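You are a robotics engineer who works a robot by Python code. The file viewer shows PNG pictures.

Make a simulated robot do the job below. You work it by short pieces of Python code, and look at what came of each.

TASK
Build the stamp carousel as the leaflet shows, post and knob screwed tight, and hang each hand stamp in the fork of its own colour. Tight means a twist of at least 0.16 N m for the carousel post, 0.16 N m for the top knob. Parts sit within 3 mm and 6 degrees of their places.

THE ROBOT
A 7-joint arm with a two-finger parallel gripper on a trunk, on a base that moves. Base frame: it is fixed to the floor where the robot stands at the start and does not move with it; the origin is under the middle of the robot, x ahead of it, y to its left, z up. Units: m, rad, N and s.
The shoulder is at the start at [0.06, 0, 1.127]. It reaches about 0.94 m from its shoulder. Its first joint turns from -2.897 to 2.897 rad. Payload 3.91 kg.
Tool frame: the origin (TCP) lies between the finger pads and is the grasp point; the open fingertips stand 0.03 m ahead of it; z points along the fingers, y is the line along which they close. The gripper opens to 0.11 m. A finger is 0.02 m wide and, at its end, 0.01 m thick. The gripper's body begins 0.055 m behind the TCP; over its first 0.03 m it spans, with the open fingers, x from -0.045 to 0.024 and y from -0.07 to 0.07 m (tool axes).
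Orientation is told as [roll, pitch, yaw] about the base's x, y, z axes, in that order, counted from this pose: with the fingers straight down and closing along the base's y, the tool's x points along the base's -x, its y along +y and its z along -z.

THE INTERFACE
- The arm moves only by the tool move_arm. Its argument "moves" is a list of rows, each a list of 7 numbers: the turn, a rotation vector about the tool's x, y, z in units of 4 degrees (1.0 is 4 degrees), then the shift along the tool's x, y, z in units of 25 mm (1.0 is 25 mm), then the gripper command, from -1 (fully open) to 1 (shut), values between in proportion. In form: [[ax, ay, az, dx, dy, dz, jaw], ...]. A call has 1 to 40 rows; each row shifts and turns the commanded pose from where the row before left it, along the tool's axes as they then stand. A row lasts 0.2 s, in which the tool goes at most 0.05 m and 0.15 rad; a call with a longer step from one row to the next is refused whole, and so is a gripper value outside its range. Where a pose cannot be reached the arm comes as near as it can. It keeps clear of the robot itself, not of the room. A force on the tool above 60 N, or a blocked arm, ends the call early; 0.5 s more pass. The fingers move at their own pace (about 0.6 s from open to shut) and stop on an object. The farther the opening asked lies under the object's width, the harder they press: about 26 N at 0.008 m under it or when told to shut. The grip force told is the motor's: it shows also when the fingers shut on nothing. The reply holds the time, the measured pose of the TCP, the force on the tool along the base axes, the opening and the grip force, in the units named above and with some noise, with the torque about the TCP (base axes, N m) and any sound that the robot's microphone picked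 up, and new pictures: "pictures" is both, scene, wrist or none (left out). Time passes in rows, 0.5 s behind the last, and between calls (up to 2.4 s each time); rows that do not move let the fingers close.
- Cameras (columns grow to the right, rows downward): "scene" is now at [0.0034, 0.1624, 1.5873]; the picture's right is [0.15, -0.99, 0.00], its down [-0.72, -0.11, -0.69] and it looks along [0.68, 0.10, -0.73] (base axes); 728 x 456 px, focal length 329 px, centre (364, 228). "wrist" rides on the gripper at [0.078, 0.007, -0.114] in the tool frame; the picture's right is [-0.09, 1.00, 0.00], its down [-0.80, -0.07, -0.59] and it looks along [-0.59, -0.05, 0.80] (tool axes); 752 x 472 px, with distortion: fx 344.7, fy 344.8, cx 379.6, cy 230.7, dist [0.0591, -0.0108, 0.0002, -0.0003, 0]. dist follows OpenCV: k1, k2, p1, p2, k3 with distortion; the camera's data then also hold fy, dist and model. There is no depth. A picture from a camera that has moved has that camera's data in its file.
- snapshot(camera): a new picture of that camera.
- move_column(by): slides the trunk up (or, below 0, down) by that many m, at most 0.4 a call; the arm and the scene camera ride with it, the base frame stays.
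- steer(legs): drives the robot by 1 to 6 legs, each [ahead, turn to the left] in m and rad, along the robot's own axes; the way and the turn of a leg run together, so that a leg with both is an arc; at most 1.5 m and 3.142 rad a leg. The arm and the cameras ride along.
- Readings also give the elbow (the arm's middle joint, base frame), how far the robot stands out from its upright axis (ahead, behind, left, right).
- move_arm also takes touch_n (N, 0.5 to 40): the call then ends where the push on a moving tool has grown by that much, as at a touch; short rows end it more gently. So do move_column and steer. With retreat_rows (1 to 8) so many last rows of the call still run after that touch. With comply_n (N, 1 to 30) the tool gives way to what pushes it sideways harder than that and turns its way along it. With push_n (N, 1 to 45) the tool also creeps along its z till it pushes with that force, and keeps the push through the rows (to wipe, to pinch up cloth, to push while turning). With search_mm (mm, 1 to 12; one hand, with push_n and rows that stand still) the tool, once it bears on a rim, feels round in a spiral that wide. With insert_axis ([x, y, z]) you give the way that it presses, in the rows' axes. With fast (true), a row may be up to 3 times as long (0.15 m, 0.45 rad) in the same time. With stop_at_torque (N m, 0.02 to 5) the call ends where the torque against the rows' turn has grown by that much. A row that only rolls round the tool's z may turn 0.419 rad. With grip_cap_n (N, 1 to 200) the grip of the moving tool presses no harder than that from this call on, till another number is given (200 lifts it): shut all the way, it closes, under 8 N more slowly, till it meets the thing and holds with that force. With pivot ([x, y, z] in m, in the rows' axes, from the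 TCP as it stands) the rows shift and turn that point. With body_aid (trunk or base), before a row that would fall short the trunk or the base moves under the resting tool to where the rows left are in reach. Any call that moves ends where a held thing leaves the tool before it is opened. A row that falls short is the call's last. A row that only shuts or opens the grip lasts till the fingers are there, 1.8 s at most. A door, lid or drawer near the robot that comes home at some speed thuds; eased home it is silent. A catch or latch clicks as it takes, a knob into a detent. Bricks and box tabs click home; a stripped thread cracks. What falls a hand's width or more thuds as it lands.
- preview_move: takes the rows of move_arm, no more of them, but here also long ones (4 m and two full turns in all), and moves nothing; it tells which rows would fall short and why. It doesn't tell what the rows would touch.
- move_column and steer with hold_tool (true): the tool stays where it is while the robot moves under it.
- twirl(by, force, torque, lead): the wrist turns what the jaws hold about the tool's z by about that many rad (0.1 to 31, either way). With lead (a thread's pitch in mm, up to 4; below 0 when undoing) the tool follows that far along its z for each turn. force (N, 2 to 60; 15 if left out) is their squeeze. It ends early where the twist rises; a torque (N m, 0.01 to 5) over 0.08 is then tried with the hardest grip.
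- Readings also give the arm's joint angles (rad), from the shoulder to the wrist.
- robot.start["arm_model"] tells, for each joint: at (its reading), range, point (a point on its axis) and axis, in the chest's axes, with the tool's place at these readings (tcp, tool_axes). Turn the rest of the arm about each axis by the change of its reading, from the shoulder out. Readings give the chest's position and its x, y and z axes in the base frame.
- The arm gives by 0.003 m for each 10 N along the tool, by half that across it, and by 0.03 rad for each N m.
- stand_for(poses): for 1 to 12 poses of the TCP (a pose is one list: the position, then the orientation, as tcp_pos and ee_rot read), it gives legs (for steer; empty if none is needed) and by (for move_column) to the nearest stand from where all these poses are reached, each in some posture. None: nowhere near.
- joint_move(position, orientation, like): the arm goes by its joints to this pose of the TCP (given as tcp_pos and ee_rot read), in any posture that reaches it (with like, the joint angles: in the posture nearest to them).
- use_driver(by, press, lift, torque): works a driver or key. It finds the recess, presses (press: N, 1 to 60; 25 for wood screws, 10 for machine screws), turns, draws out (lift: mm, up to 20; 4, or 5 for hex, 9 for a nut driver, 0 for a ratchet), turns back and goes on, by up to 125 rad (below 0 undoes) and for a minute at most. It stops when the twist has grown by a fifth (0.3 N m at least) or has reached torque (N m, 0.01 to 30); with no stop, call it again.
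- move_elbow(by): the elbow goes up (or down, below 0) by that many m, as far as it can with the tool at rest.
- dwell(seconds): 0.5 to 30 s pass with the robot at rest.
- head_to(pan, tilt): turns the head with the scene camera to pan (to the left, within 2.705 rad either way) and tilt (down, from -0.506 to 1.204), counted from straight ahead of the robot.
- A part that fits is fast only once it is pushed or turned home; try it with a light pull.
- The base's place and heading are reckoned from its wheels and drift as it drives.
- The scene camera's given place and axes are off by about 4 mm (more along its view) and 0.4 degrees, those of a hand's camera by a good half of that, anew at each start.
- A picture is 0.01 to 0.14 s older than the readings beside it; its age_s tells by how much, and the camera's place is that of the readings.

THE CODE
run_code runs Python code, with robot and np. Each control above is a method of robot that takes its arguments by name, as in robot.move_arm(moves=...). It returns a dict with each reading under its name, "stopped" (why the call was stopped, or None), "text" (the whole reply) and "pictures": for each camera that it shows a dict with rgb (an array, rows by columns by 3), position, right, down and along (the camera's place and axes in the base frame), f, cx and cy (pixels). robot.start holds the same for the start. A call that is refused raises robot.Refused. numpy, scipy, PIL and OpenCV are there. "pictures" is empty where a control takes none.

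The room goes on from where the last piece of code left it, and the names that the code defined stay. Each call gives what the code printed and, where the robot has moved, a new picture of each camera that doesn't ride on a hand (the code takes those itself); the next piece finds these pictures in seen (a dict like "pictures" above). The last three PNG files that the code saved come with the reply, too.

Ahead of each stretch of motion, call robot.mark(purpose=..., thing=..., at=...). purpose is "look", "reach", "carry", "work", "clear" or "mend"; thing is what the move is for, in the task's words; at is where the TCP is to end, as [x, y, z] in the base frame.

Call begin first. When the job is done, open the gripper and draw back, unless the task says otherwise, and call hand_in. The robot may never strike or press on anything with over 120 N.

Request:
begin()

```text
The code runs in /workdir/runs/start0.
clock: 0.0
tcp_pos: [0.3718, -0.1072, 1.0502]
ee_rot: [0.0, -0.001, 0.0]
wrist_force: [-0.1, 0.2, -0.5]
wrist_torque: [0.01, 0.01, -0.01]
width: 0.1099
finger_force: 0.1
joint angles: [0.328, 0.106, -0.007, 2.342, 0.002, 0.693, -0.335]
elbow: [0.135, -0.0215, 1.5]
trunk travel left (down, up): [-0.572, 0.038]
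robot x, y, heading: [0.0003, -0.0006, -0.003]
stands out: [0.429, 0.25, 0.258, 0.258]
chest position: [-0.0001, 0.0004, 1.1258]
chest axes: [[1.0, 0.0, 0.0], [0.0, 1.0, 0.0], [0.0, 0.0, 1.0]]
head pan, tilt: [0.154, 0.815]
at 0 s; pictures: scene
```

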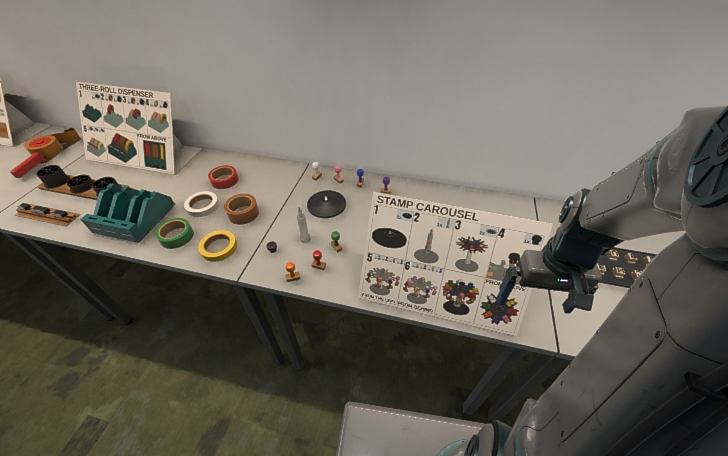

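```python
from PIL import Image
import cv2, json
print({k:(v if k not in('pictures',) else list(v.keys())) for k,v in robot.start.items()})
s=robot.snapshot(camera='scene'); w=robot.snapshot(camera='wrist')
print(s.keys())
S=s['pictures']['scene']; W=w['pictures']['wrist']
print({k:v for k,v in S.items() if k!='rgb'}); print({k:v for k,v in W.items() if k!='rgb'})
def crop(P,box,sc,name):
    im=Image.fromarray(P['rgb']).crop(box); im=im.resize((int(im.width*sc),int(im.height*sc)),Image.LANCZOS); im.save(name)
crop(S,(345,180,565,345),6,'a.png'); crop(S,(250,150,410,300),6,'b.png'); Image.fromarray(W['rgb']).save('w.png')
```

```text
{'stopped': None, 'text': 'clock: 0.0\ntcp_pos: [0.3718, -0.1072, 1.0502]\nee_rot: [0.0, -0.001, 0.0]\nwrist_force: [-0.1, 0.2, -0.5]\nwrist_torque: [0.01, 0.01, -0.01]\nwidth: 0.1099\nfinger_force: 0.1\njoint angles: [0.328, 0.106, -0.007, 2.342, 0.002, 0.693, -0.335]\nelbow: [0.135, -0.0215, 1.5]\ntrunk travel left (down, up): [-0.572, 0.038]\nrobot x, y, heading: [0.0003, -0.0006, -0.003]\nstands out: [0.429, 0.25, 0.258, 0.258]\nchest position: [-0.0001, 0.0004, 1.1258]\nchest axes: [[1.0, 0.0, 0.0], [0.0, 1.0, 0.0], [0.0, 0.0, 1.0]]\nhead pan, tilt: [0.154, 0.815]', 'clock': 0.0, 'tcp_pos': [0.3718, -0.1072, 1.0502], 'ee_rot': [0.0, -0.001, 0.0], 'wrist_force': [-0.1, 0.2, -0.5], 'wrist_torque': [0.01, 0.01, -0.01], 'width': 0.1099, 'finger_force': 0.1, 'joint angles': [0.328, 0.106, -0.007, 2.342, 0.002, 0.693, -0.335], 'elbow': [0.135, -0.0215, 1.5], 'trunk travel left (down, up)': [-0.572, 0.038], 'robot x, y, heading': [0.0003, -0.0006, -0.003], 'stands out': [0.429, 0.25, 0.258, 0.258], 'chest position': [-0.0001, 0.0004, 1.1258], 'chest axes': [[1.0, 0.0, 0.0], [0.0, 1.0, 0.0], [0.0, 0.0, 1.0]], 'head pan, tilt': [0.154, 0.815],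 'pictures': ['scene', 'wrist'], 'arm_model': {'at': [0.32847, 0.10716, -0.00663, 2.34171, 0.00087, 0.69272, -0.3358], 'range': [[-2.86234, 2.86234], [-1.46608, 2.05949], [-2.56563, 2.56563], [0.03491, 2.56563], [-2.86234, 2.86234], [-2.00713, 2.00713], [-3.00197, 3.00197]], 'point': [[0.06, 0.0, -0.1599], [0.06, 0.0, 0.0001], [0.0715, -0.004, 0.1134], [0.1339, -0.0255, 0.3738], [0.2289, -0.0587, 0.3118], [0.3724, -0.1087, 0.1287], [0.3724, -0.1088, 0.0587]], 'axis': [[0.0, 0.0, -1.0], [0.3226, 0.9466, 0.0], [0.1012, -0.0345, 0.9943], [0.3288, 0.9444, -0.0007], [0.603, -0.2105, -0.7695], [0.3295, 0.9442, -0.0001], [0.0, -0.0001, -1.0]], 'slides': [False, False, False, False, False, False, False], 'tcp': [0.3724, -0.1088, -0.0763], 'tool_axes': [[-1.0, -0.0001, 0.0], [-0.0001, 1.0, -0.0001], [0.0, -0.0001, -1.0]]}}
dict_keys(['stopped', 'text', 'taken', 'pictures'])
{'position': array([0.0034, 0.1624, 1.5873]), 'right': array([ 0.1531, -0.9882,  0.    ]), 'down': array([-0.7186, -0.1114, -0.6864]), 'along': array([ 0.6783,  0.105 , -0.7272]), 'f': 328.8, 'cx': 364.0, 'cy': 228.0, 'age_s': 0.051}
{'position': array([ 0.2949, -0.1026,  1.1638]), 'right': array([ 8.86e-02,  9.96e-01, -2.00e-04]), 'down': array([ 0.801 , -0.071 ,  0.5945]), 'along': array([ 0.5921, -0.0529, -0.8041]), 'f': 344.7, 'cx': 379.6, 'cy': 230.7, 'fy': 344.8, 'dist': array([ 0.0591, -0.0108,  0.0002, -0.0003,  0.    ]), 'model': 'radial', 'age_s': 0.023}
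at 0 s; pictures: a.png, b.png, w.png
```

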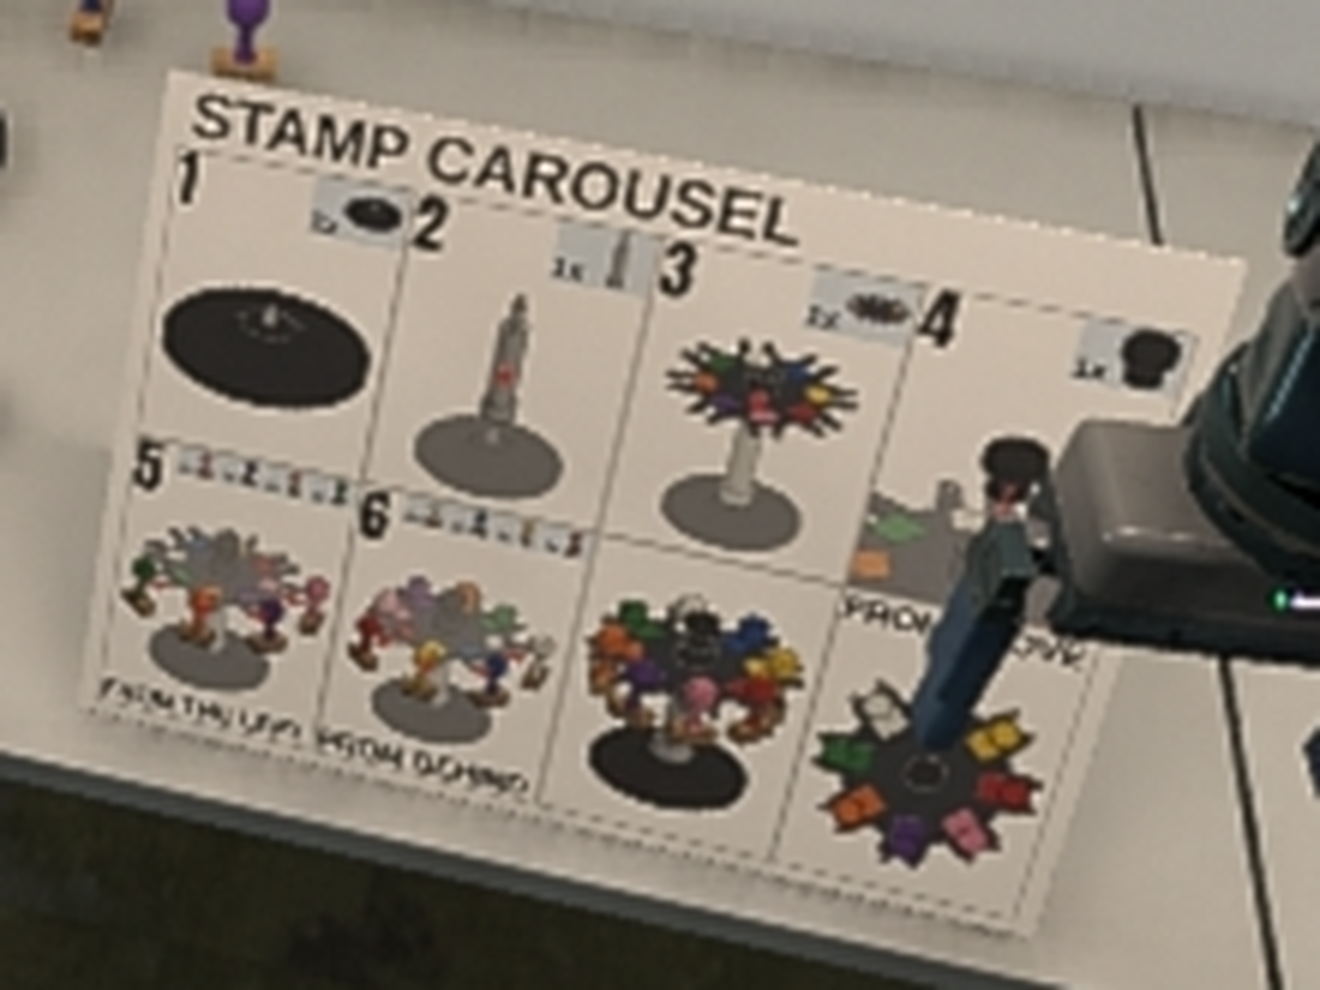

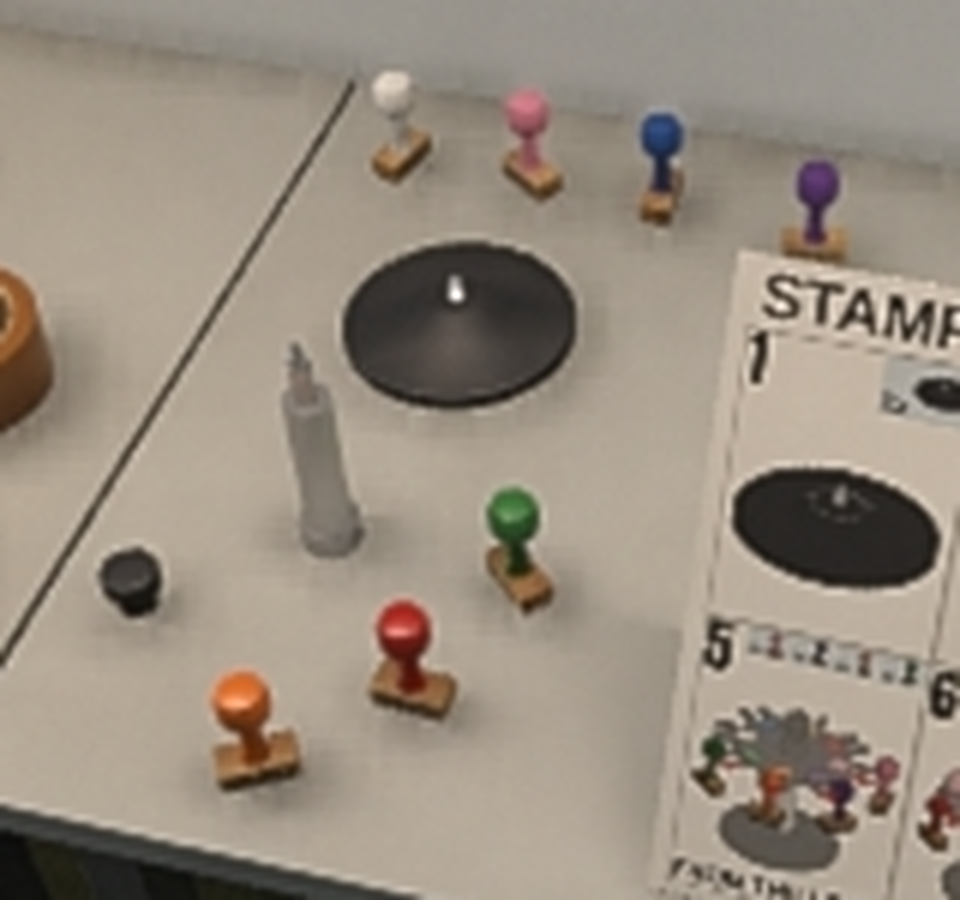

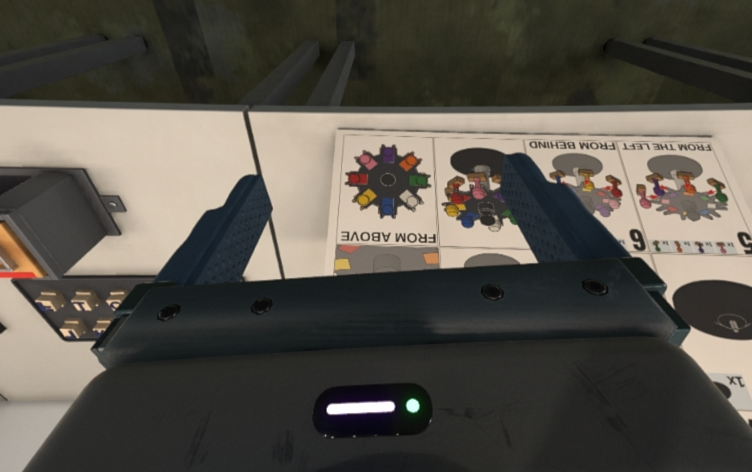

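```python
def snap(cam,n=1):
    Ps=[robot.snapshot(camera=cam)['pictures'][cam] for _ in range(n)]
    P=dict(Ps[-1]); P['rgb']=np.mean([p['rgb'].astype(float) for p in Ps],0).round().astype(np.uint8)
    for k in ('position','right','down','along'): P[k]=np.mean([p[k] for p in Ps],0)
    return P
def ray(P,u,v):
    if 'dist' in P:
        K=np.array([[P['f'],0,P['cx']],[0,P['fy'],P['cy']],[0,0,1]])
        x,y=cv2.undistortPoints(np.array([[[u,v]]],float),K,np.array(P['dist']))[0,0]
    else: x,y=(u-P['cx'])/P['f'],(v-P['cy'])/P['f']
    d=P['right']*x+P['down']*y+P['along']; return np.array(P['position']),d/np.linalg.norm(d)
def atz(P,u,v,z):
    o,d=ray(P,u,v); return o+d*(z-o[2])/d[2]
def proj(P,X):
    X=np.atleast_2d(X)-P['position']; x=X@P['right']/(X@P['along']); y=X@P['down']/(X@P['along'])
    if 'dist' in P:
        k1,k2,p1,p2,k3=P['dist']; r2=x*x+y*y; g=1+k1*r2+k2*r2*r2+k3*r2**3
        x,y=x*g+2*p1*x*y+p2*(r2+2*x*x), y*g+p1*(r2+2*y*y)+2*p2*x*y
    return np.stack([P['cx']+P['f']*x,P['cy']+P.get('fy',P['f'])*y],-1)
def tri(obs):
    A=np.zeros((3,3));b=np.zeros(3)
    for P,u,v in obs:
        o,d=ray(P,u,v);M=np.eye(3)-np.outer(d,d);A+=M;b+=M@o
    X=np.linalg.solve(A,b); return X,[np.round(proj(P,X)[0]-[u,v],1) for P,u,v in obs]
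np.set_printoptions(precision=4,suppress=True)
S0=snap('scene',6); W0=snap('wrist',6)
im=Image.fromarray(W0['rgb']).crop((320,110,752,300)).rotate(180); im.resize((im.width*4,im.height*4),Image.LANCZOS).save('a.png')
crop(S0,(0,0,728,456),2.2,'b.png')
print(tri([(S0,516.5,335.5),(W0,336.5,129)]))
print(tri([(S0,358.5,298.5),(W0,711,137)]))
print(tri([(S0,558,351),(W0,246,110)]))
```

```text
(array([ 0.4228, -0.1581,  0.8076]), [array([0.6, 0.8]), array([1.4, 1.7])])
(array([0.4833, 0.2523, 0.7794]), [array([0. , 0.7]), array([0.1, 1.7])])
(array([ 0.3884, -0.238 ,  0.8294]), [array([0.1, 0. ]), array([ 0., -0.])])
at 0 s; pictures: a.png, b.png
```

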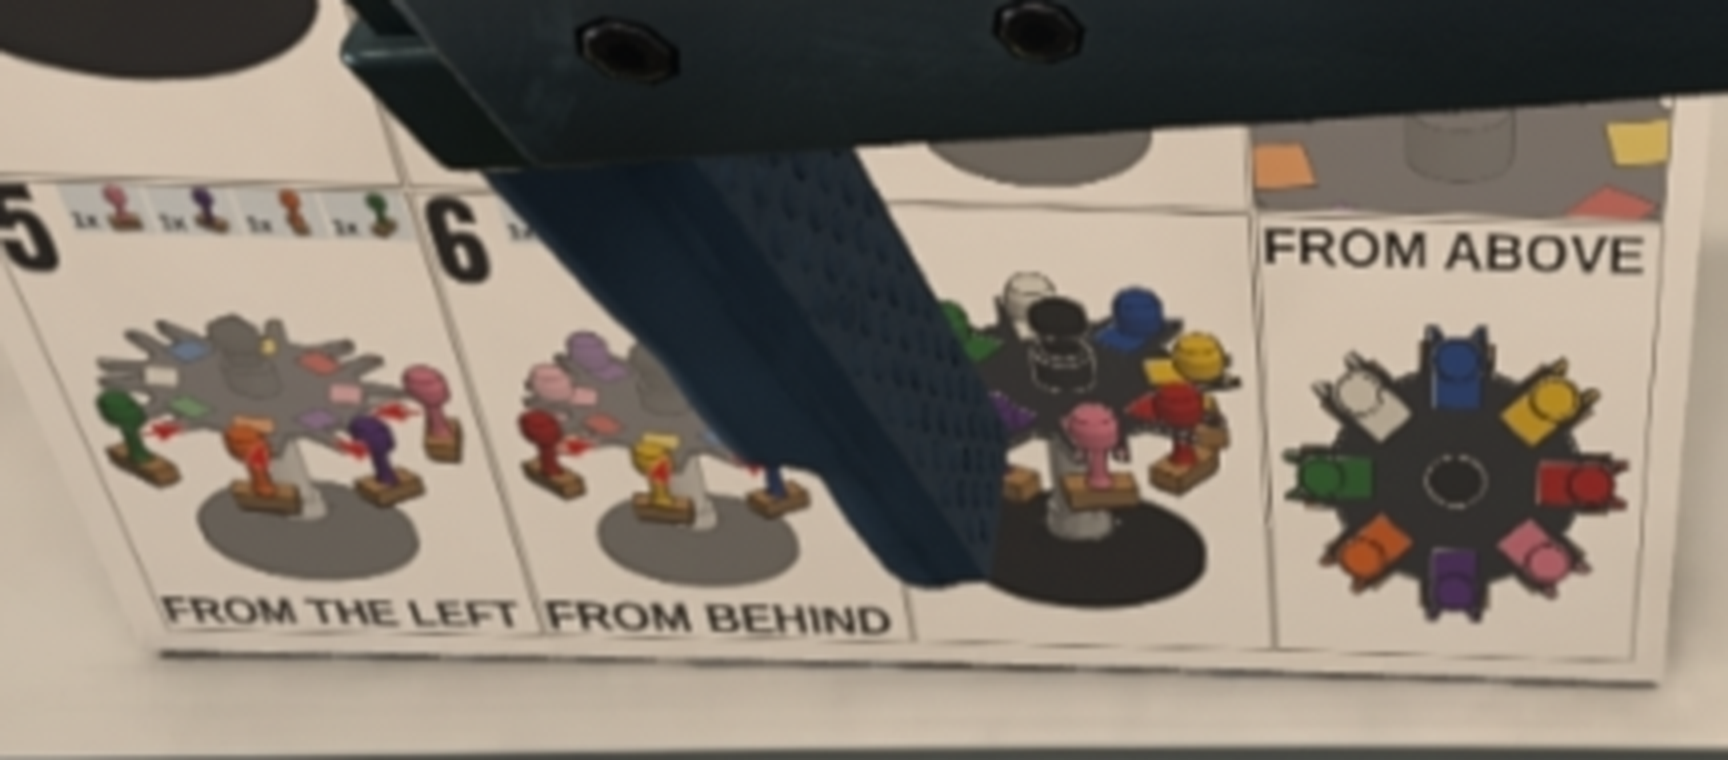

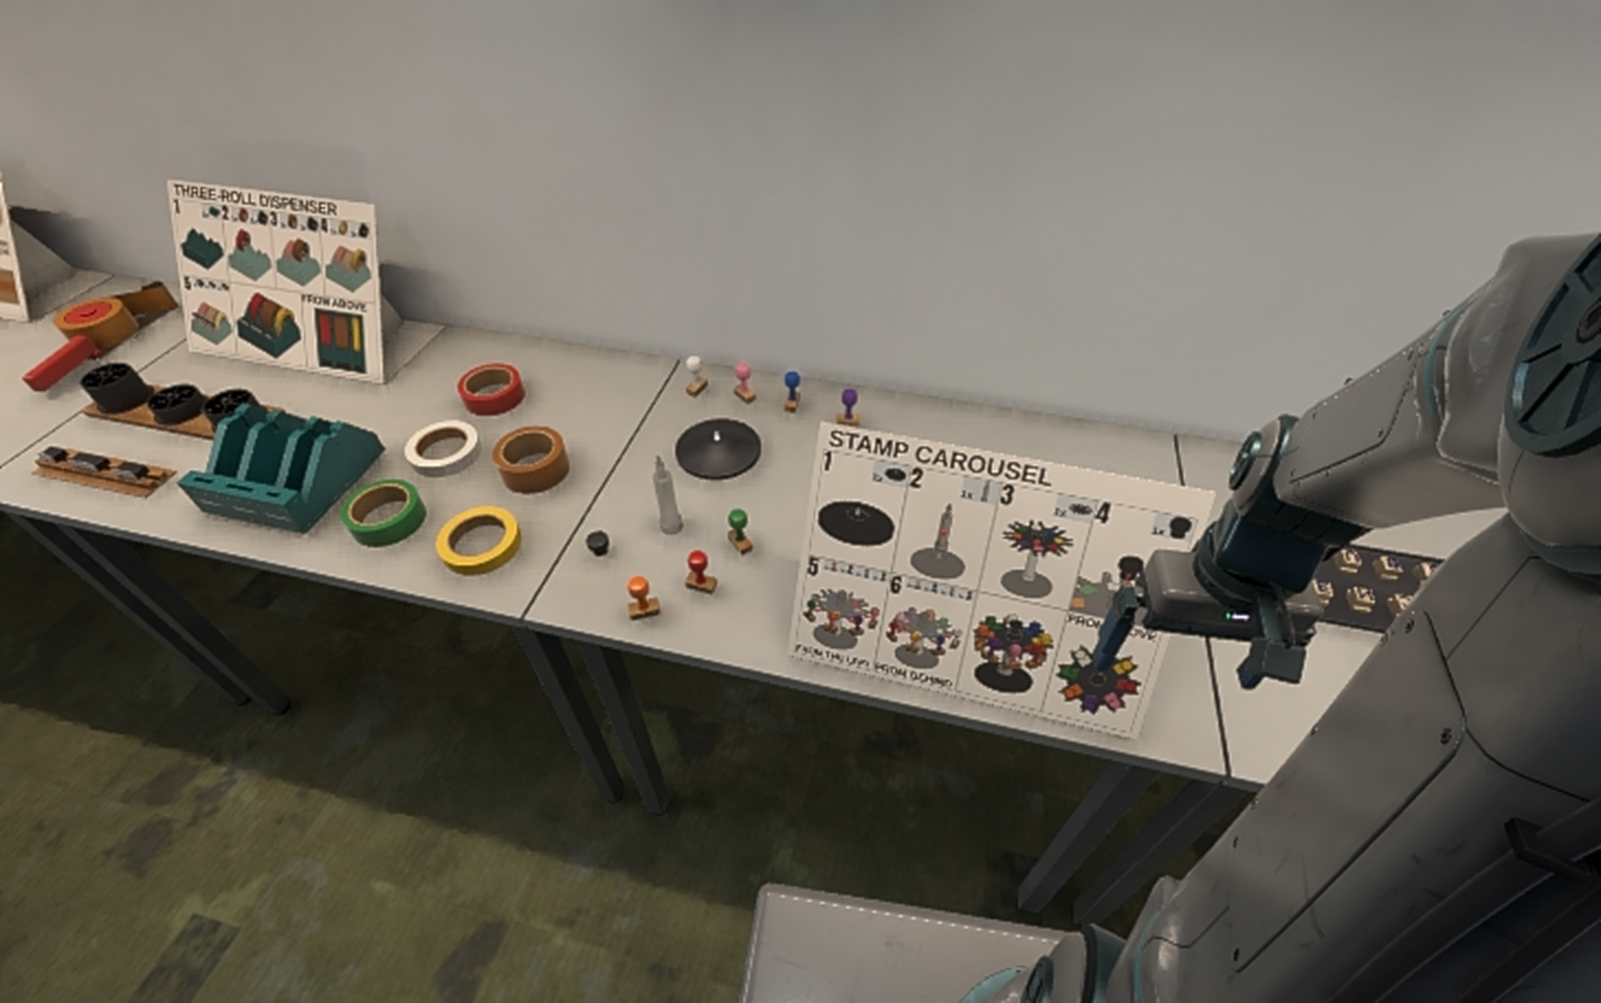

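```python
pts={'white':(317,177),'pink':(339,180),'blue':(360,184),'purple':(386,191),'base':(326.7,204.5),'post':(305,239),'green':(337,247.5),'red':(319,266),'orange':(293,278),'knob':(273,250),'leafBL':(358.5,298.5),'leafBR':(516.5,335.5),'tFL':(238,281),'tFR':(558,351),'tBL':(309,163),'tBR':(534,197)}
for z in (0.76,0.8):
    print(z)
    for k,(u,v) in pts.items(): print(k,atz(S0,u,v,z))
for z in (0.9,0.95,1.0,1.05): print(z,atz(S0,373,191.5,z),atz(S0,552.5,223.3,z))
for z in (0.2,0.3,0.4): print(atz(S0,346,402,z))
crop(W0,(200,90,400,290),5,'a.png');crop(S0,(480,290,600,370),8,'b.png')
```

```text
0.76
white [1.0268 0.5136 0.76  ]
pink [1.0215 0.4215 0.76  ]
blue [1.0094 0.3342 0.76  ]
purple [0.9827 0.2278 0.76  ]
base [0.8724 0.437  0.76  ]
post [0.6946 0.4696 0.76  ]
green [0.6747 0.3558 0.76  ]
red [0.5925 0.3956 0.76  ]
orange [0.5366 0.4623 0.76  ]
knob [0.6324 0.5594 0.76  ]
leafBL [0.497  0.2548 0.76  ]
leafBR [ 0.4506 -0.1764  0.76  ]
tFL [0.5009 0.6223 0.76  ]
tFR [ 0.4236 -0.2746  0.76  ]
tBL [1.115  0.5713 0.76  ]
tBR [ 1.0339 -0.3314  0.76  ]
0.8
white [0.9773 0.4967 0.8   ]
pink [0.9722 0.409  0.8   ]
blue [0.9608 0.3259 0.8   ]
purple [0.9354 0.2247 0.8   ]
base [0.8303 0.4237 0.8   ]
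post [0.6612 0.4548 0.8   ]
green [0.6422 0.3465 0.8   ]
red [0.564  0.3844 0.8   ]
orange [0.5108 0.4478 0.8   ]
knob [0.602  0.5402 0.8   ]
leafBL [0.4731 0.2503 0.8   ]
leafBR [ 0.4289 -0.1601  0.8   ]
tFL [0.4768 0.6    0.8   ]
tFR [ 0.4033 -0.2535  0.8   ]
tBL [1.0612 0.5515 0.8   ]
tBR [ 0.9841 -0.3075  0.8   ]
0.9 [0.8082 0.2578 0.9   ] [ 0.7472 -0.2782  0.9   ]
0.95 [0.7496 0.2508 0.95  ] [ 0.6931 -0.2462  0.95  ]
1.0 [0.6911 0.2439 1.    ] [ 0.639  -0.2141  1.    ]
1.05 [0.6325 0.2369 1.05  ] [ 0.5849 -0.1821  1.05  ]
[0.3719 0.2898 0.2   ]
[0.3453 0.2806 0.3   ]
[0.3188 0.2714 0.4   ]
at 0 s; pictures: a.png, b.png
```

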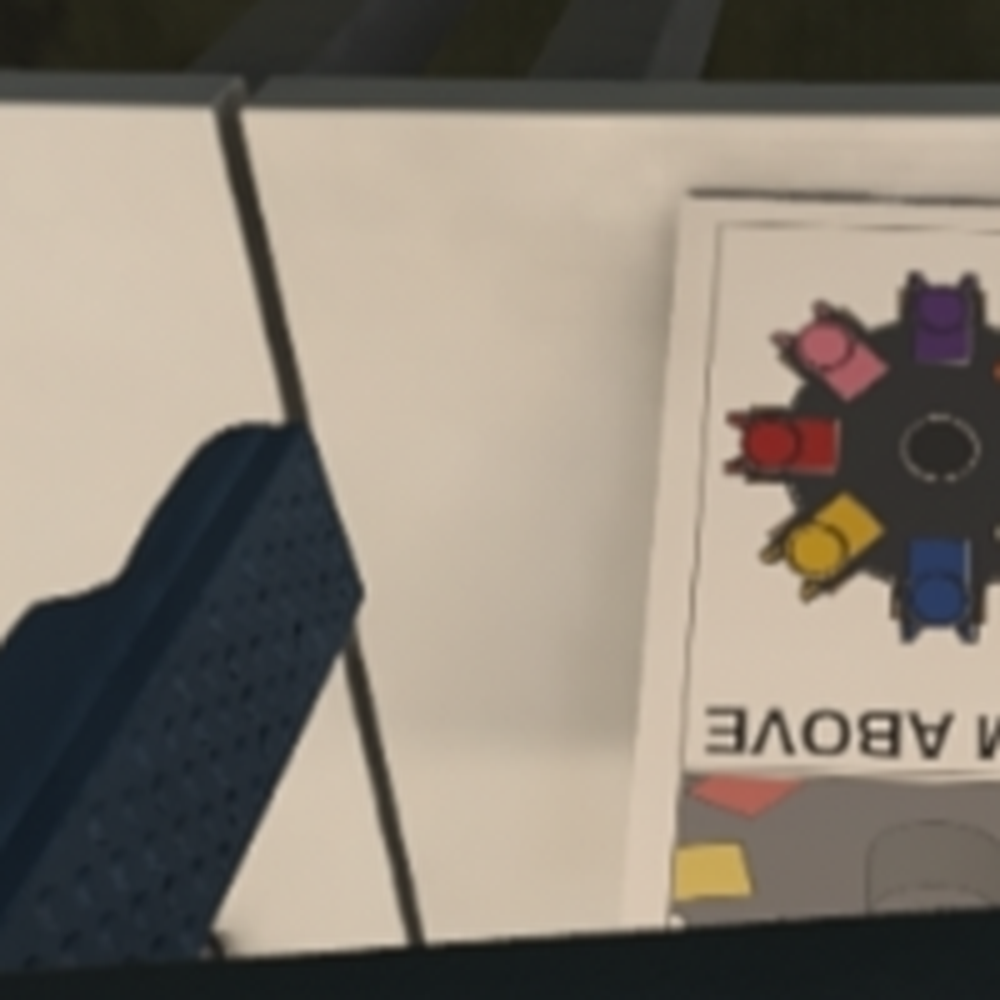

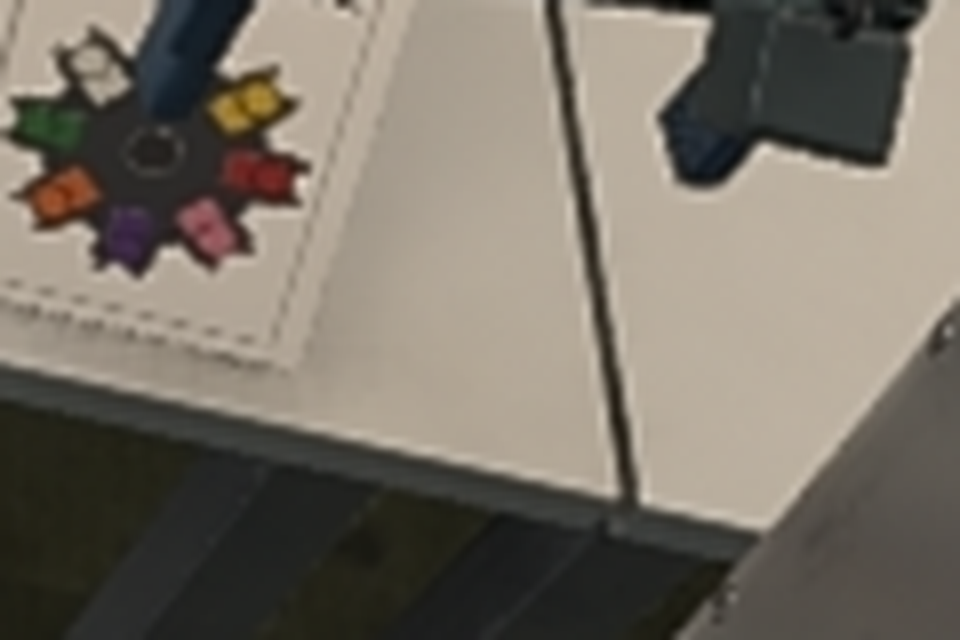

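```python
poses=[[0.98,0.5,0.87,0,0,0],[0.94,0.22,0.87,0,0,0],[0.83,0.42,1.0,0,0,0],[0.51,0.45,0.87,0,0,0],[0.6,0.54,0.84,0,0,0],[0.85,0.0,0.85,0,0,0]]
for p in (poses,poses[:5],poses[2:5],[[1.0,0.2,0.87,0,0,0]],[[1.05,0.2,0.95,0,0,0]]):
    r=robot.stand_for(poses=p); print(r['text'] if r else r)
```

```text
legs: [[0.0, 0.464], [0.5031, 0.0], [0.0, -0.464]]
by: -0.3
legs: [[0.0, 0.464], [0.5031, 0.0], [0.0, -0.464]]
by: -0.3
legs: [[0.0, 0.244], [0.3092, 0.0], [0.0, -0.244]]
by: 0.0
legs: [[0.0, 0.166], [0.4562, 0.0], [0.0, -0.166]]
by: -0.3
legs: [[0.0, 0.321], [0.4743, 0.0], [0.0, -0.321]]
by: -0.3
at 0 s; pictures: scene
```

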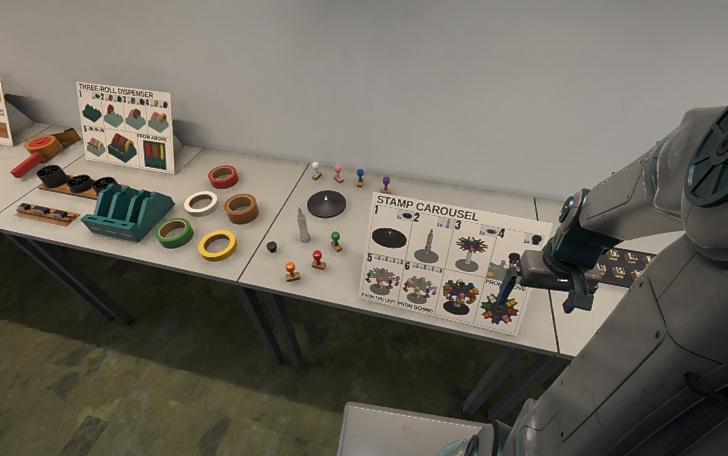

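```python
robot.mark(purpose='look',thing='room between the robot and the table',at=[0.372,-0.107,1.05])
r=robot.head_to(pan=0.154,tilt=1.2); print(r['text'])
S1=snap('scene',4); crop(S1,(0,0,728,456),2.2,'a.png'); print(S1['position'])
```

```text
clock: 1.3
tcp_pos: [0.3718, -0.1072, 1.0502]
ee_rot: [0.0, -0.001, 0.0]
wrist_force: [1.1, -0.3, 0.4]
wrist_torque: [0.0, 0.0, -0.02]
width: 0.1099
finger_force: 0.1
joint angles: [0.328, 0.106, -0.007, 2.342, 0.002, 0.693, -0.335]
elbow: [0.135, -0.0215, 1.5]
trunk travel left (down, up): [-0.572, 0.038]
robot x, y, heading: [0.0003, -0.0006, -0.003]
stands out: [0.429, 0.25, 0.258, 0.258]
chest position: [-0.0001, 0.0004, 1.1258]
chest axes: [[1.0, 0.0, 0.0], [0.0, 1.0, 0.0], [0.0, 0.0, 1.0]]
head pan, tilt: [0.154, 1.201]
[-0.0208  0.1586  1.5605]
at 1 s; pictures: scene, a.png
```

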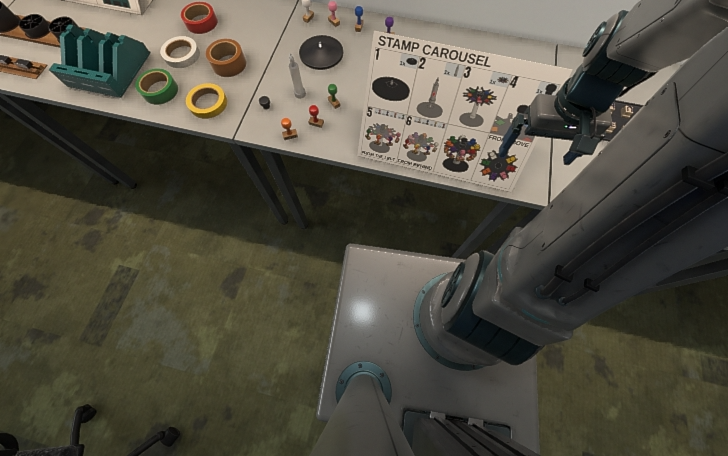

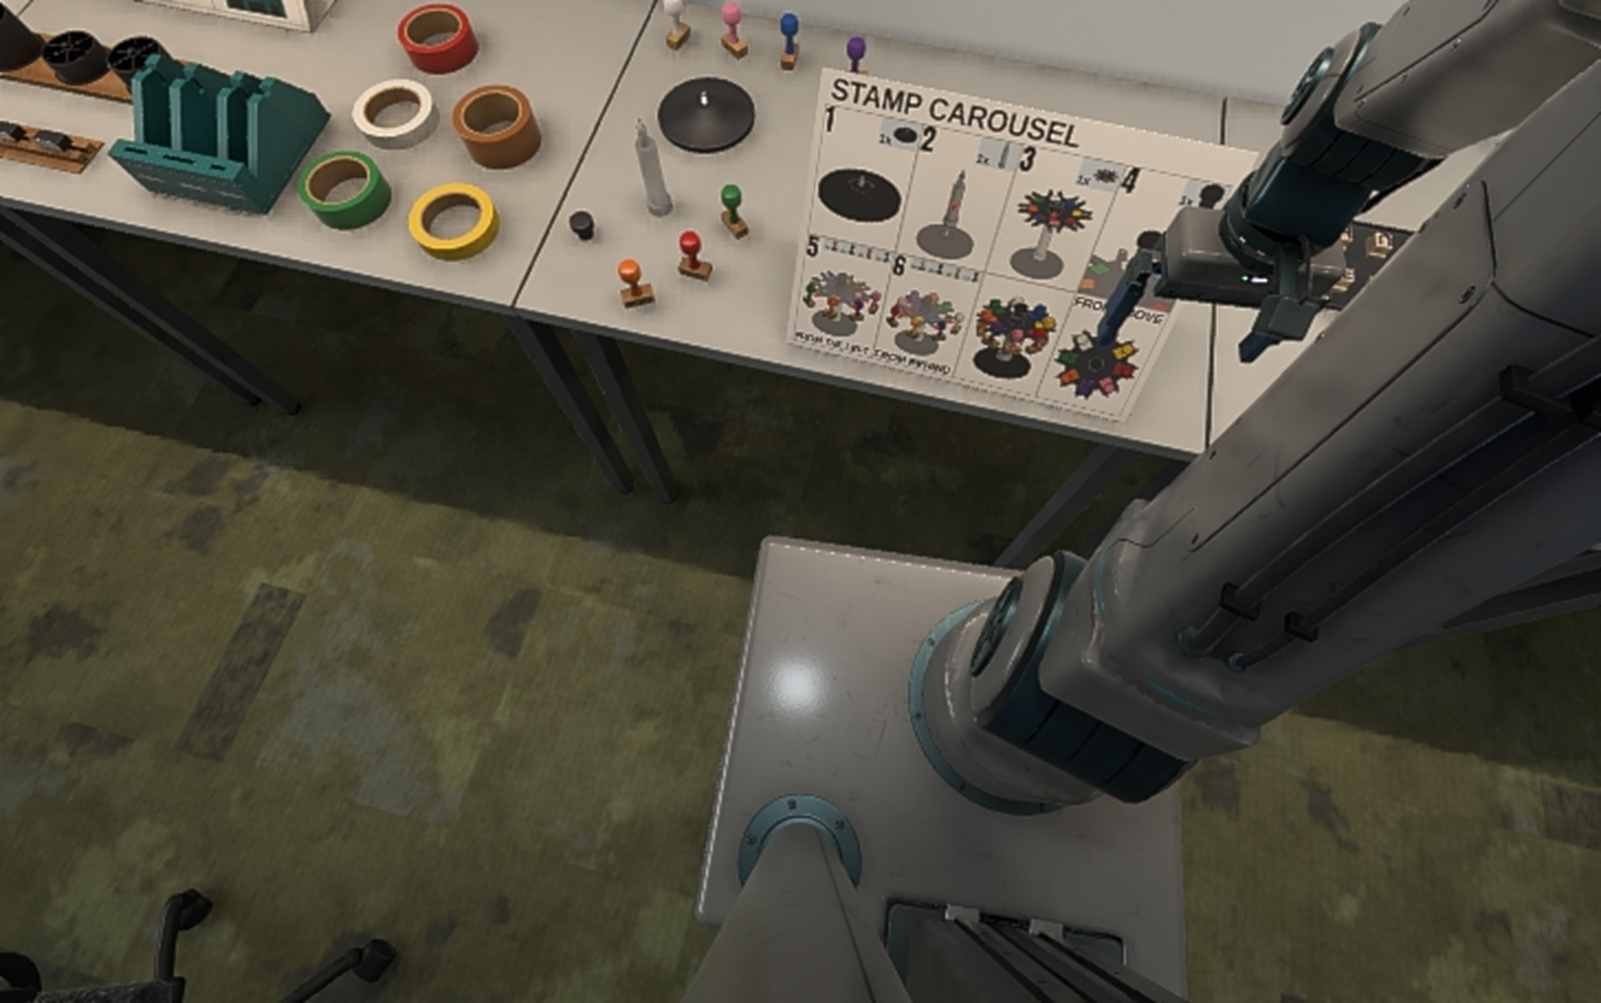

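```python
s=2.2
ring=np.array([(975,603),(935,627),(915,660),(909,700),(918,745),(945,783),(990,808),(1035,814)])/s
def circfit(X):
    A=np.c_[2*X[:,0],2*X[:,1],np.ones(len(X))]; b=(X[:,:2]**2).sum(1); c=np.linalg.lstsq(A,b,rcond=None)[0]; return c[:2],np.sqrt(c[2]+c[0]**2+c[1]**2)
for z in (0.7,0.8,0.85,0.9,0.95):
    print(z,circfit(np.array([atz(S1,u,v,z) for u,v in ring])),atz(S1,762/s,537/s,z),atz(S1,697/s,921/s,z),atz(S1,1183/s,900/s,z))
for u,v in [(668,501),(625,492),(293,413),(252,405),(375,962),(195,908)]: print(atz(S1,u/s,v/s,0))
for z in (0.74,0.77,0.8): print(atz(S1,590/s,338/s,z-0.025),atz(S1,535/s,325/s,z-0.025),atz(S1,513/s,306/s,z))
```

```text
0.7 (array([ 0.1025, -0.0685]), np.float64(0.11961686126869385)) [0.2553 0.2505 0.7   ] [-0.17    0.2448  0.7   ] [-0.0728 -0.2561  0.7   ]
0.8 (array([ 0.0882, -0.0421]), np.float64(0.10571600580458063)) [0.2232 0.2398 0.8   ] [-0.1526  0.2348  0.8   ] [-0.0668 -0.2079  0.8   ]
0.85 (array([ 0.081 , -0.0289]), np.float64(0.09876557807252406)) [0.2071 0.2345 0.85  ] [-0.144   0.2298  0.85  ] [-0.0638 -0.1838  0.85  ]
0.9 (array([ 0.0739, -0.0158]), np.float64(0.09181515034046749)) [0.1911 0.2291 0.9   ] [-0.1353  0.2248  0.9   ] [-0.0607 -0.1597  0.9   ]
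0.95 (array([ 0.0667, -0.0026]), np.float64(0.08486472260841092)) [0.1751 0.2238 0.95  ] [-0.1266  0.2198  0.95  ] [-0.0577 -0.1356  0.95  ]
[0.533  0.5554 0.    ]
[ 0.5396  0.6592 -0.    ]
[0.6179 1.5062 0.    ]
[0.6235 1.614  0.    ]
[-0.4481  0.8918  0.    ]
[-0.4161  1.2618 -0.    ]
[0.498  0.5322 0.715 ] [0.507  0.6129 0.715 ] [0.5164 0.6378 0.74  ]
[0.4796 0.5189 0.745 ] [0.4882 0.5968 0.745 ] [0.4968 0.6203 0.77  ]
[0.4612 0.5057 0.775 ] [0.4695 0.5807 0.775 ] [0.4771 0.6028 0.8   ]
at 1 s; pictures: none, as the robot has not moved
```

```python
from scipy.spatial.transform import Rotation as Rot, Slerp
R0=np.diag([-1.,1,-1])
def Rof(rpy): return Rot.from_euler('xyz',rpy).as_matrix()@R0
def Ryaw(y): return Rof([0,0,y])
last=r
def show(r,keys=('clock','stopped','tcp_pos','ee_rot','wrist_force','wrist_torque','width','finger_force','joint angles')):
    print({k:r.get(k) for k in keys})
def pose(r=None):
    r=r or last; return np.array(r['tcp_pos']),Rof(r['ee_rot'])
def jaw(w): return float(np.clip(1-2*w/0.11,-1,1))
JAW=-1.0
def rows_from(poses,p,R,jaws):
    rows=[]
    for (q,Q),j in zip(poses,jaws):
        rv=Rot.from_matrix(R.T@Q).as_rotvec(); d=R.T@(q-p)
        rows.append([*(np.degrees(rv)/4),*(d/0.025),j]); p,R=q,Q
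    return [[float(x) for x in r] for r in rows]
def path(wps,step=0.035,astep=0.13,start=None,blend=0.03):
    # wps: list of (pos,R); smooth polyline with rounded corners and eased ends
    p,R=start or pose(); Ps=[p];Rs=[R]
    for q,Q in wps: Ps.append(np.array(q,float)); Rs.append(Rs[-1] if Q is None else Q)
    L=[max(np.linalg.norm(Ps[i+1]-Ps[i])/step,Rot.from_matrix(Rs[i].T@Rs[i+1]).magnitude()/astep,1e-3) for i in range(len(wps))]
    T=np.r_[0,np.cumsum(L)]; sl=Slerp(T,Rot.from_matrix(Rs)); Ps=np.array(Ps)
    n=int(np.ceil(T[-1]+(1 if T[-1]>1.5 else 0)))
    w=np.ones(n)
    if n>2: w[0]=w[-1]=0.5
    ts=np.cumsum(w)/w.sum()*T[-1]; out=[]
    f=lambda t: np.array([np.interp(t,T,Ps[:,k]) for k in range(3)])
    for t in ts:
        t=min(t,T[-1]); b=min(blend/step,t,T[-1]-t)
        out.append((np.mean([f(t+b*x) for x in np.linspace(-1,1,9)],0),sl(t).as_matrix()))
    return out
def go(wps,w=None,step=0.035,astep=0.13,blend=0.03,preview=False,quiet=False,**kw):
    global last,JAW
    ps=path(wps,step,astep,blend=blend); j=JAW if w is None else jaw(w)
    rows=rows_from(ps,*pose(),[j]*len(ps))
    if preview: print(len(rows),robot.preview_move(moves=rows[:40])['text']); return
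    JAW=j
    for i in range(0,len(rows),40):
        last=robot.move_arm(moves=rows[i:i+40],**kw)
        if last['stopped']: break
    if not quiet: show(last)
    extra=[l for l in last['text'].split('\n') if l.split(':')[0] not in robot.start]
    if extra: print(extra)
    return last
robot.mark(purpose='reach',thing='carousel post',at=[0.642,0.133,1.17])
go([([0.372,-0.107,1.17],Ryaw(0))])
a=np.arctan2(0.24,0.27)
last=robot.steer(legs=[[0,float(a+0.003)],[float(np.hypot(0.24,0.27)),0],[0,float(-a)]]); print(last['text'])
last=robot.head_to(pan=0.0,tilt=1.0)
S2=snap('scene',6); crop(S2,(0,0,728,456),2.2,'a.png')
```

```text
{'clock': 2.7, 'stopped': None, 'tcp_pos': [0.373, -0.1078, 1.1703], 'ee_rot': [0.0, -0.001, 0.0], 'wrist_force': [-0.6, -0.8, -0.3], 'wrist_torque': [0.0, 0.02, 0.01], 'width': 0.1099, 'finger_force': 0.0, 'joint angles': [0.321, -0.087, -0.01, 2.154, -0.002, 1.075, -0.332]}
["joints allow a turn about the tool's z of: [3.316, -2.618]"]
clock: 8.9
tcp_pos: [0.6388, 0.1419, 1.1702]
ee_rot: [-0.001, 0.0, 0.016]
wrist_force: [-0.8, 0.7, 1.1]
wrist_torque: [-0.03, 0.02, 0.03]
width: 0.1099
finger_force: 0.0
joint angles: [0.321, -0.086, -0.012, 2.155, -0.002, 1.073, -0.333]
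elbow: [0.3307, 0.2452, 1.5078]
trunk travel left (down, up): [-0.572, 0.038]
robot x, y, heading: [0.2621, 0.2449, 0.018]
stands out: [0.425, 0.256, 0.258, 0.258]
chest position: [0.2648, 0.2442, 1.1261]
chest axes: [[0.9999, 0.0149, 0.0], [-0.0149, 0.9999, -0.0001], [0.0, 0.0001, 1.0]]
head pan, tilt: [0.154, 1.201]
at 10 s; pictures: scene, a.png
```

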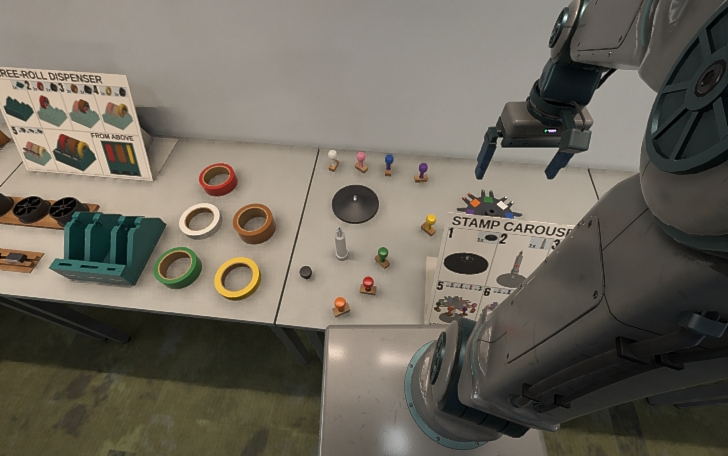

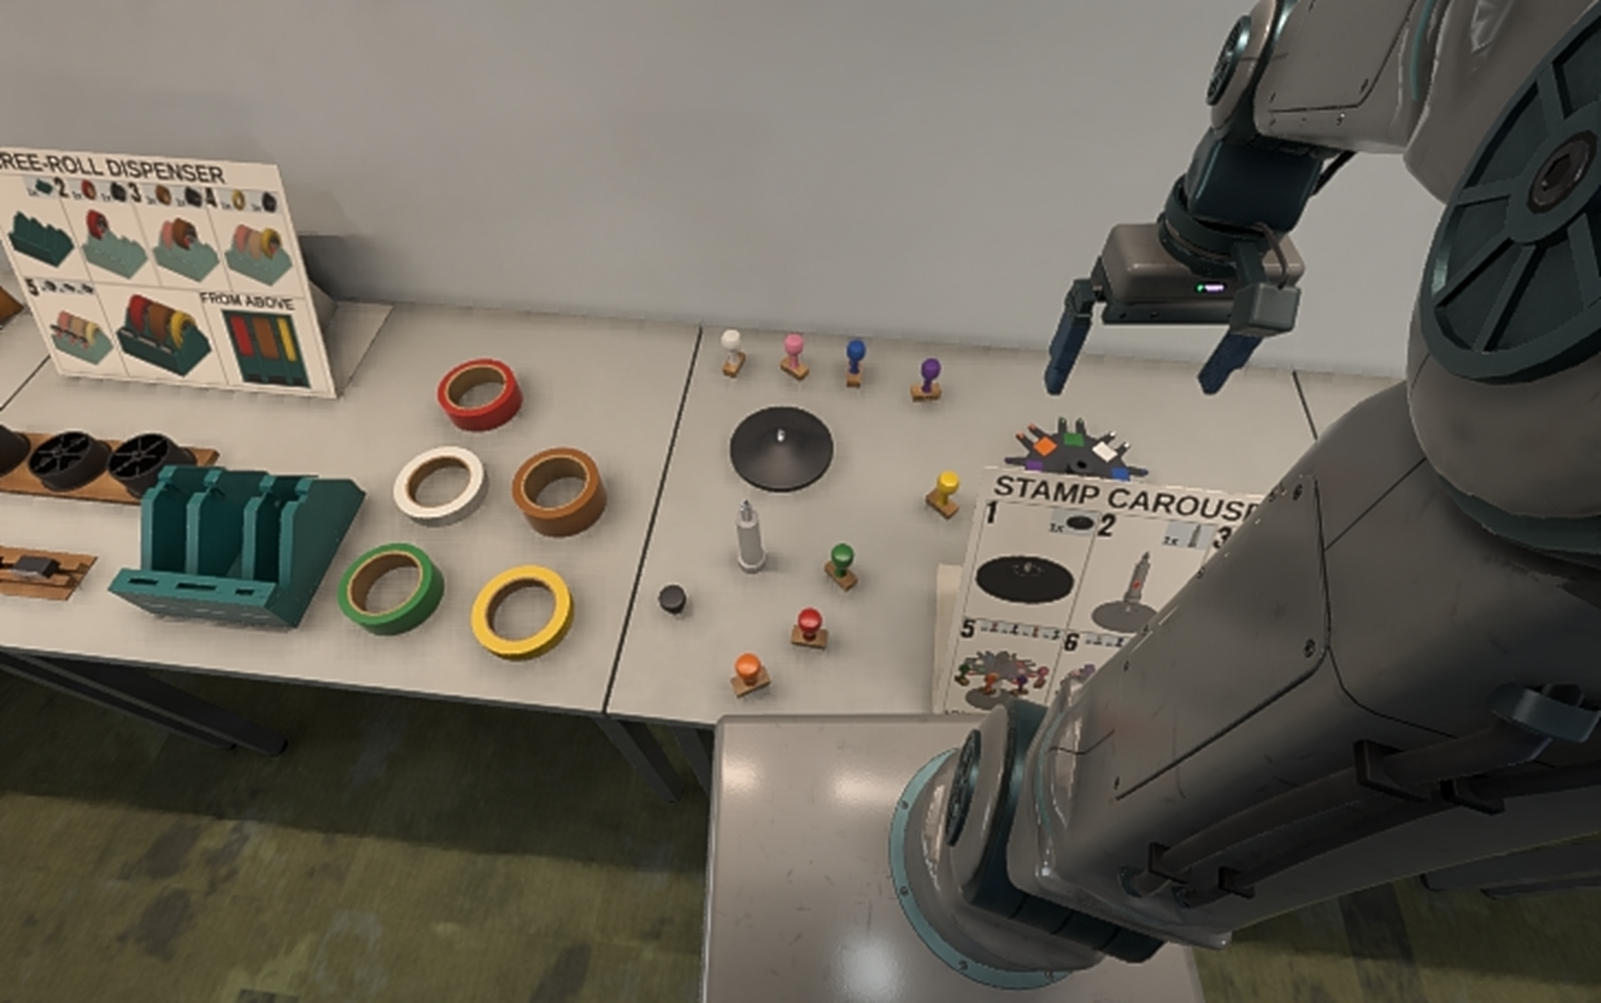

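```python
W2=snap('wrist',6); crop(W2,(0,0,752,472),2,'w.png')
crop(S2,(290,140,530,330),6,'a.png')
im=Image.fromarray(W2['rgb']).crop((0,0,640,300)).rotate(180); im.resize((im.width*3,im.height*3),Image.LANCZOS).save('b.png')
print(tri([(S0,326,198),(S2,354.5,197.5)]))
print(tri([(S0,238,281),(S2,275,323)]))
print(tri([(S0,309,163),(S2,318.5,148.5)]))
print(tri([(S0,373,191.5),(S2,448,212)]))
```

```text
(array([0.8559, 0.4327, 0.8059]), [array([-0.2,  0.2]), array([ 0.3, -0.3])])
(array([0.4905, 0.6145, 0.7758]), [array([-0.4,  0.2]), array([ 0.5, -0.4])])
(array([1.0863, 0.5627, 0.7792]), [array([-0.4,  0.4]), array([ 0.4, -0.5])])
(array([0.6323, 0.2372, 1.0497]), [array([-0.1,  0.1]), array([ 0.1, -0.2])])
at 10 s; pictures: w.png, a.png, b.png
```

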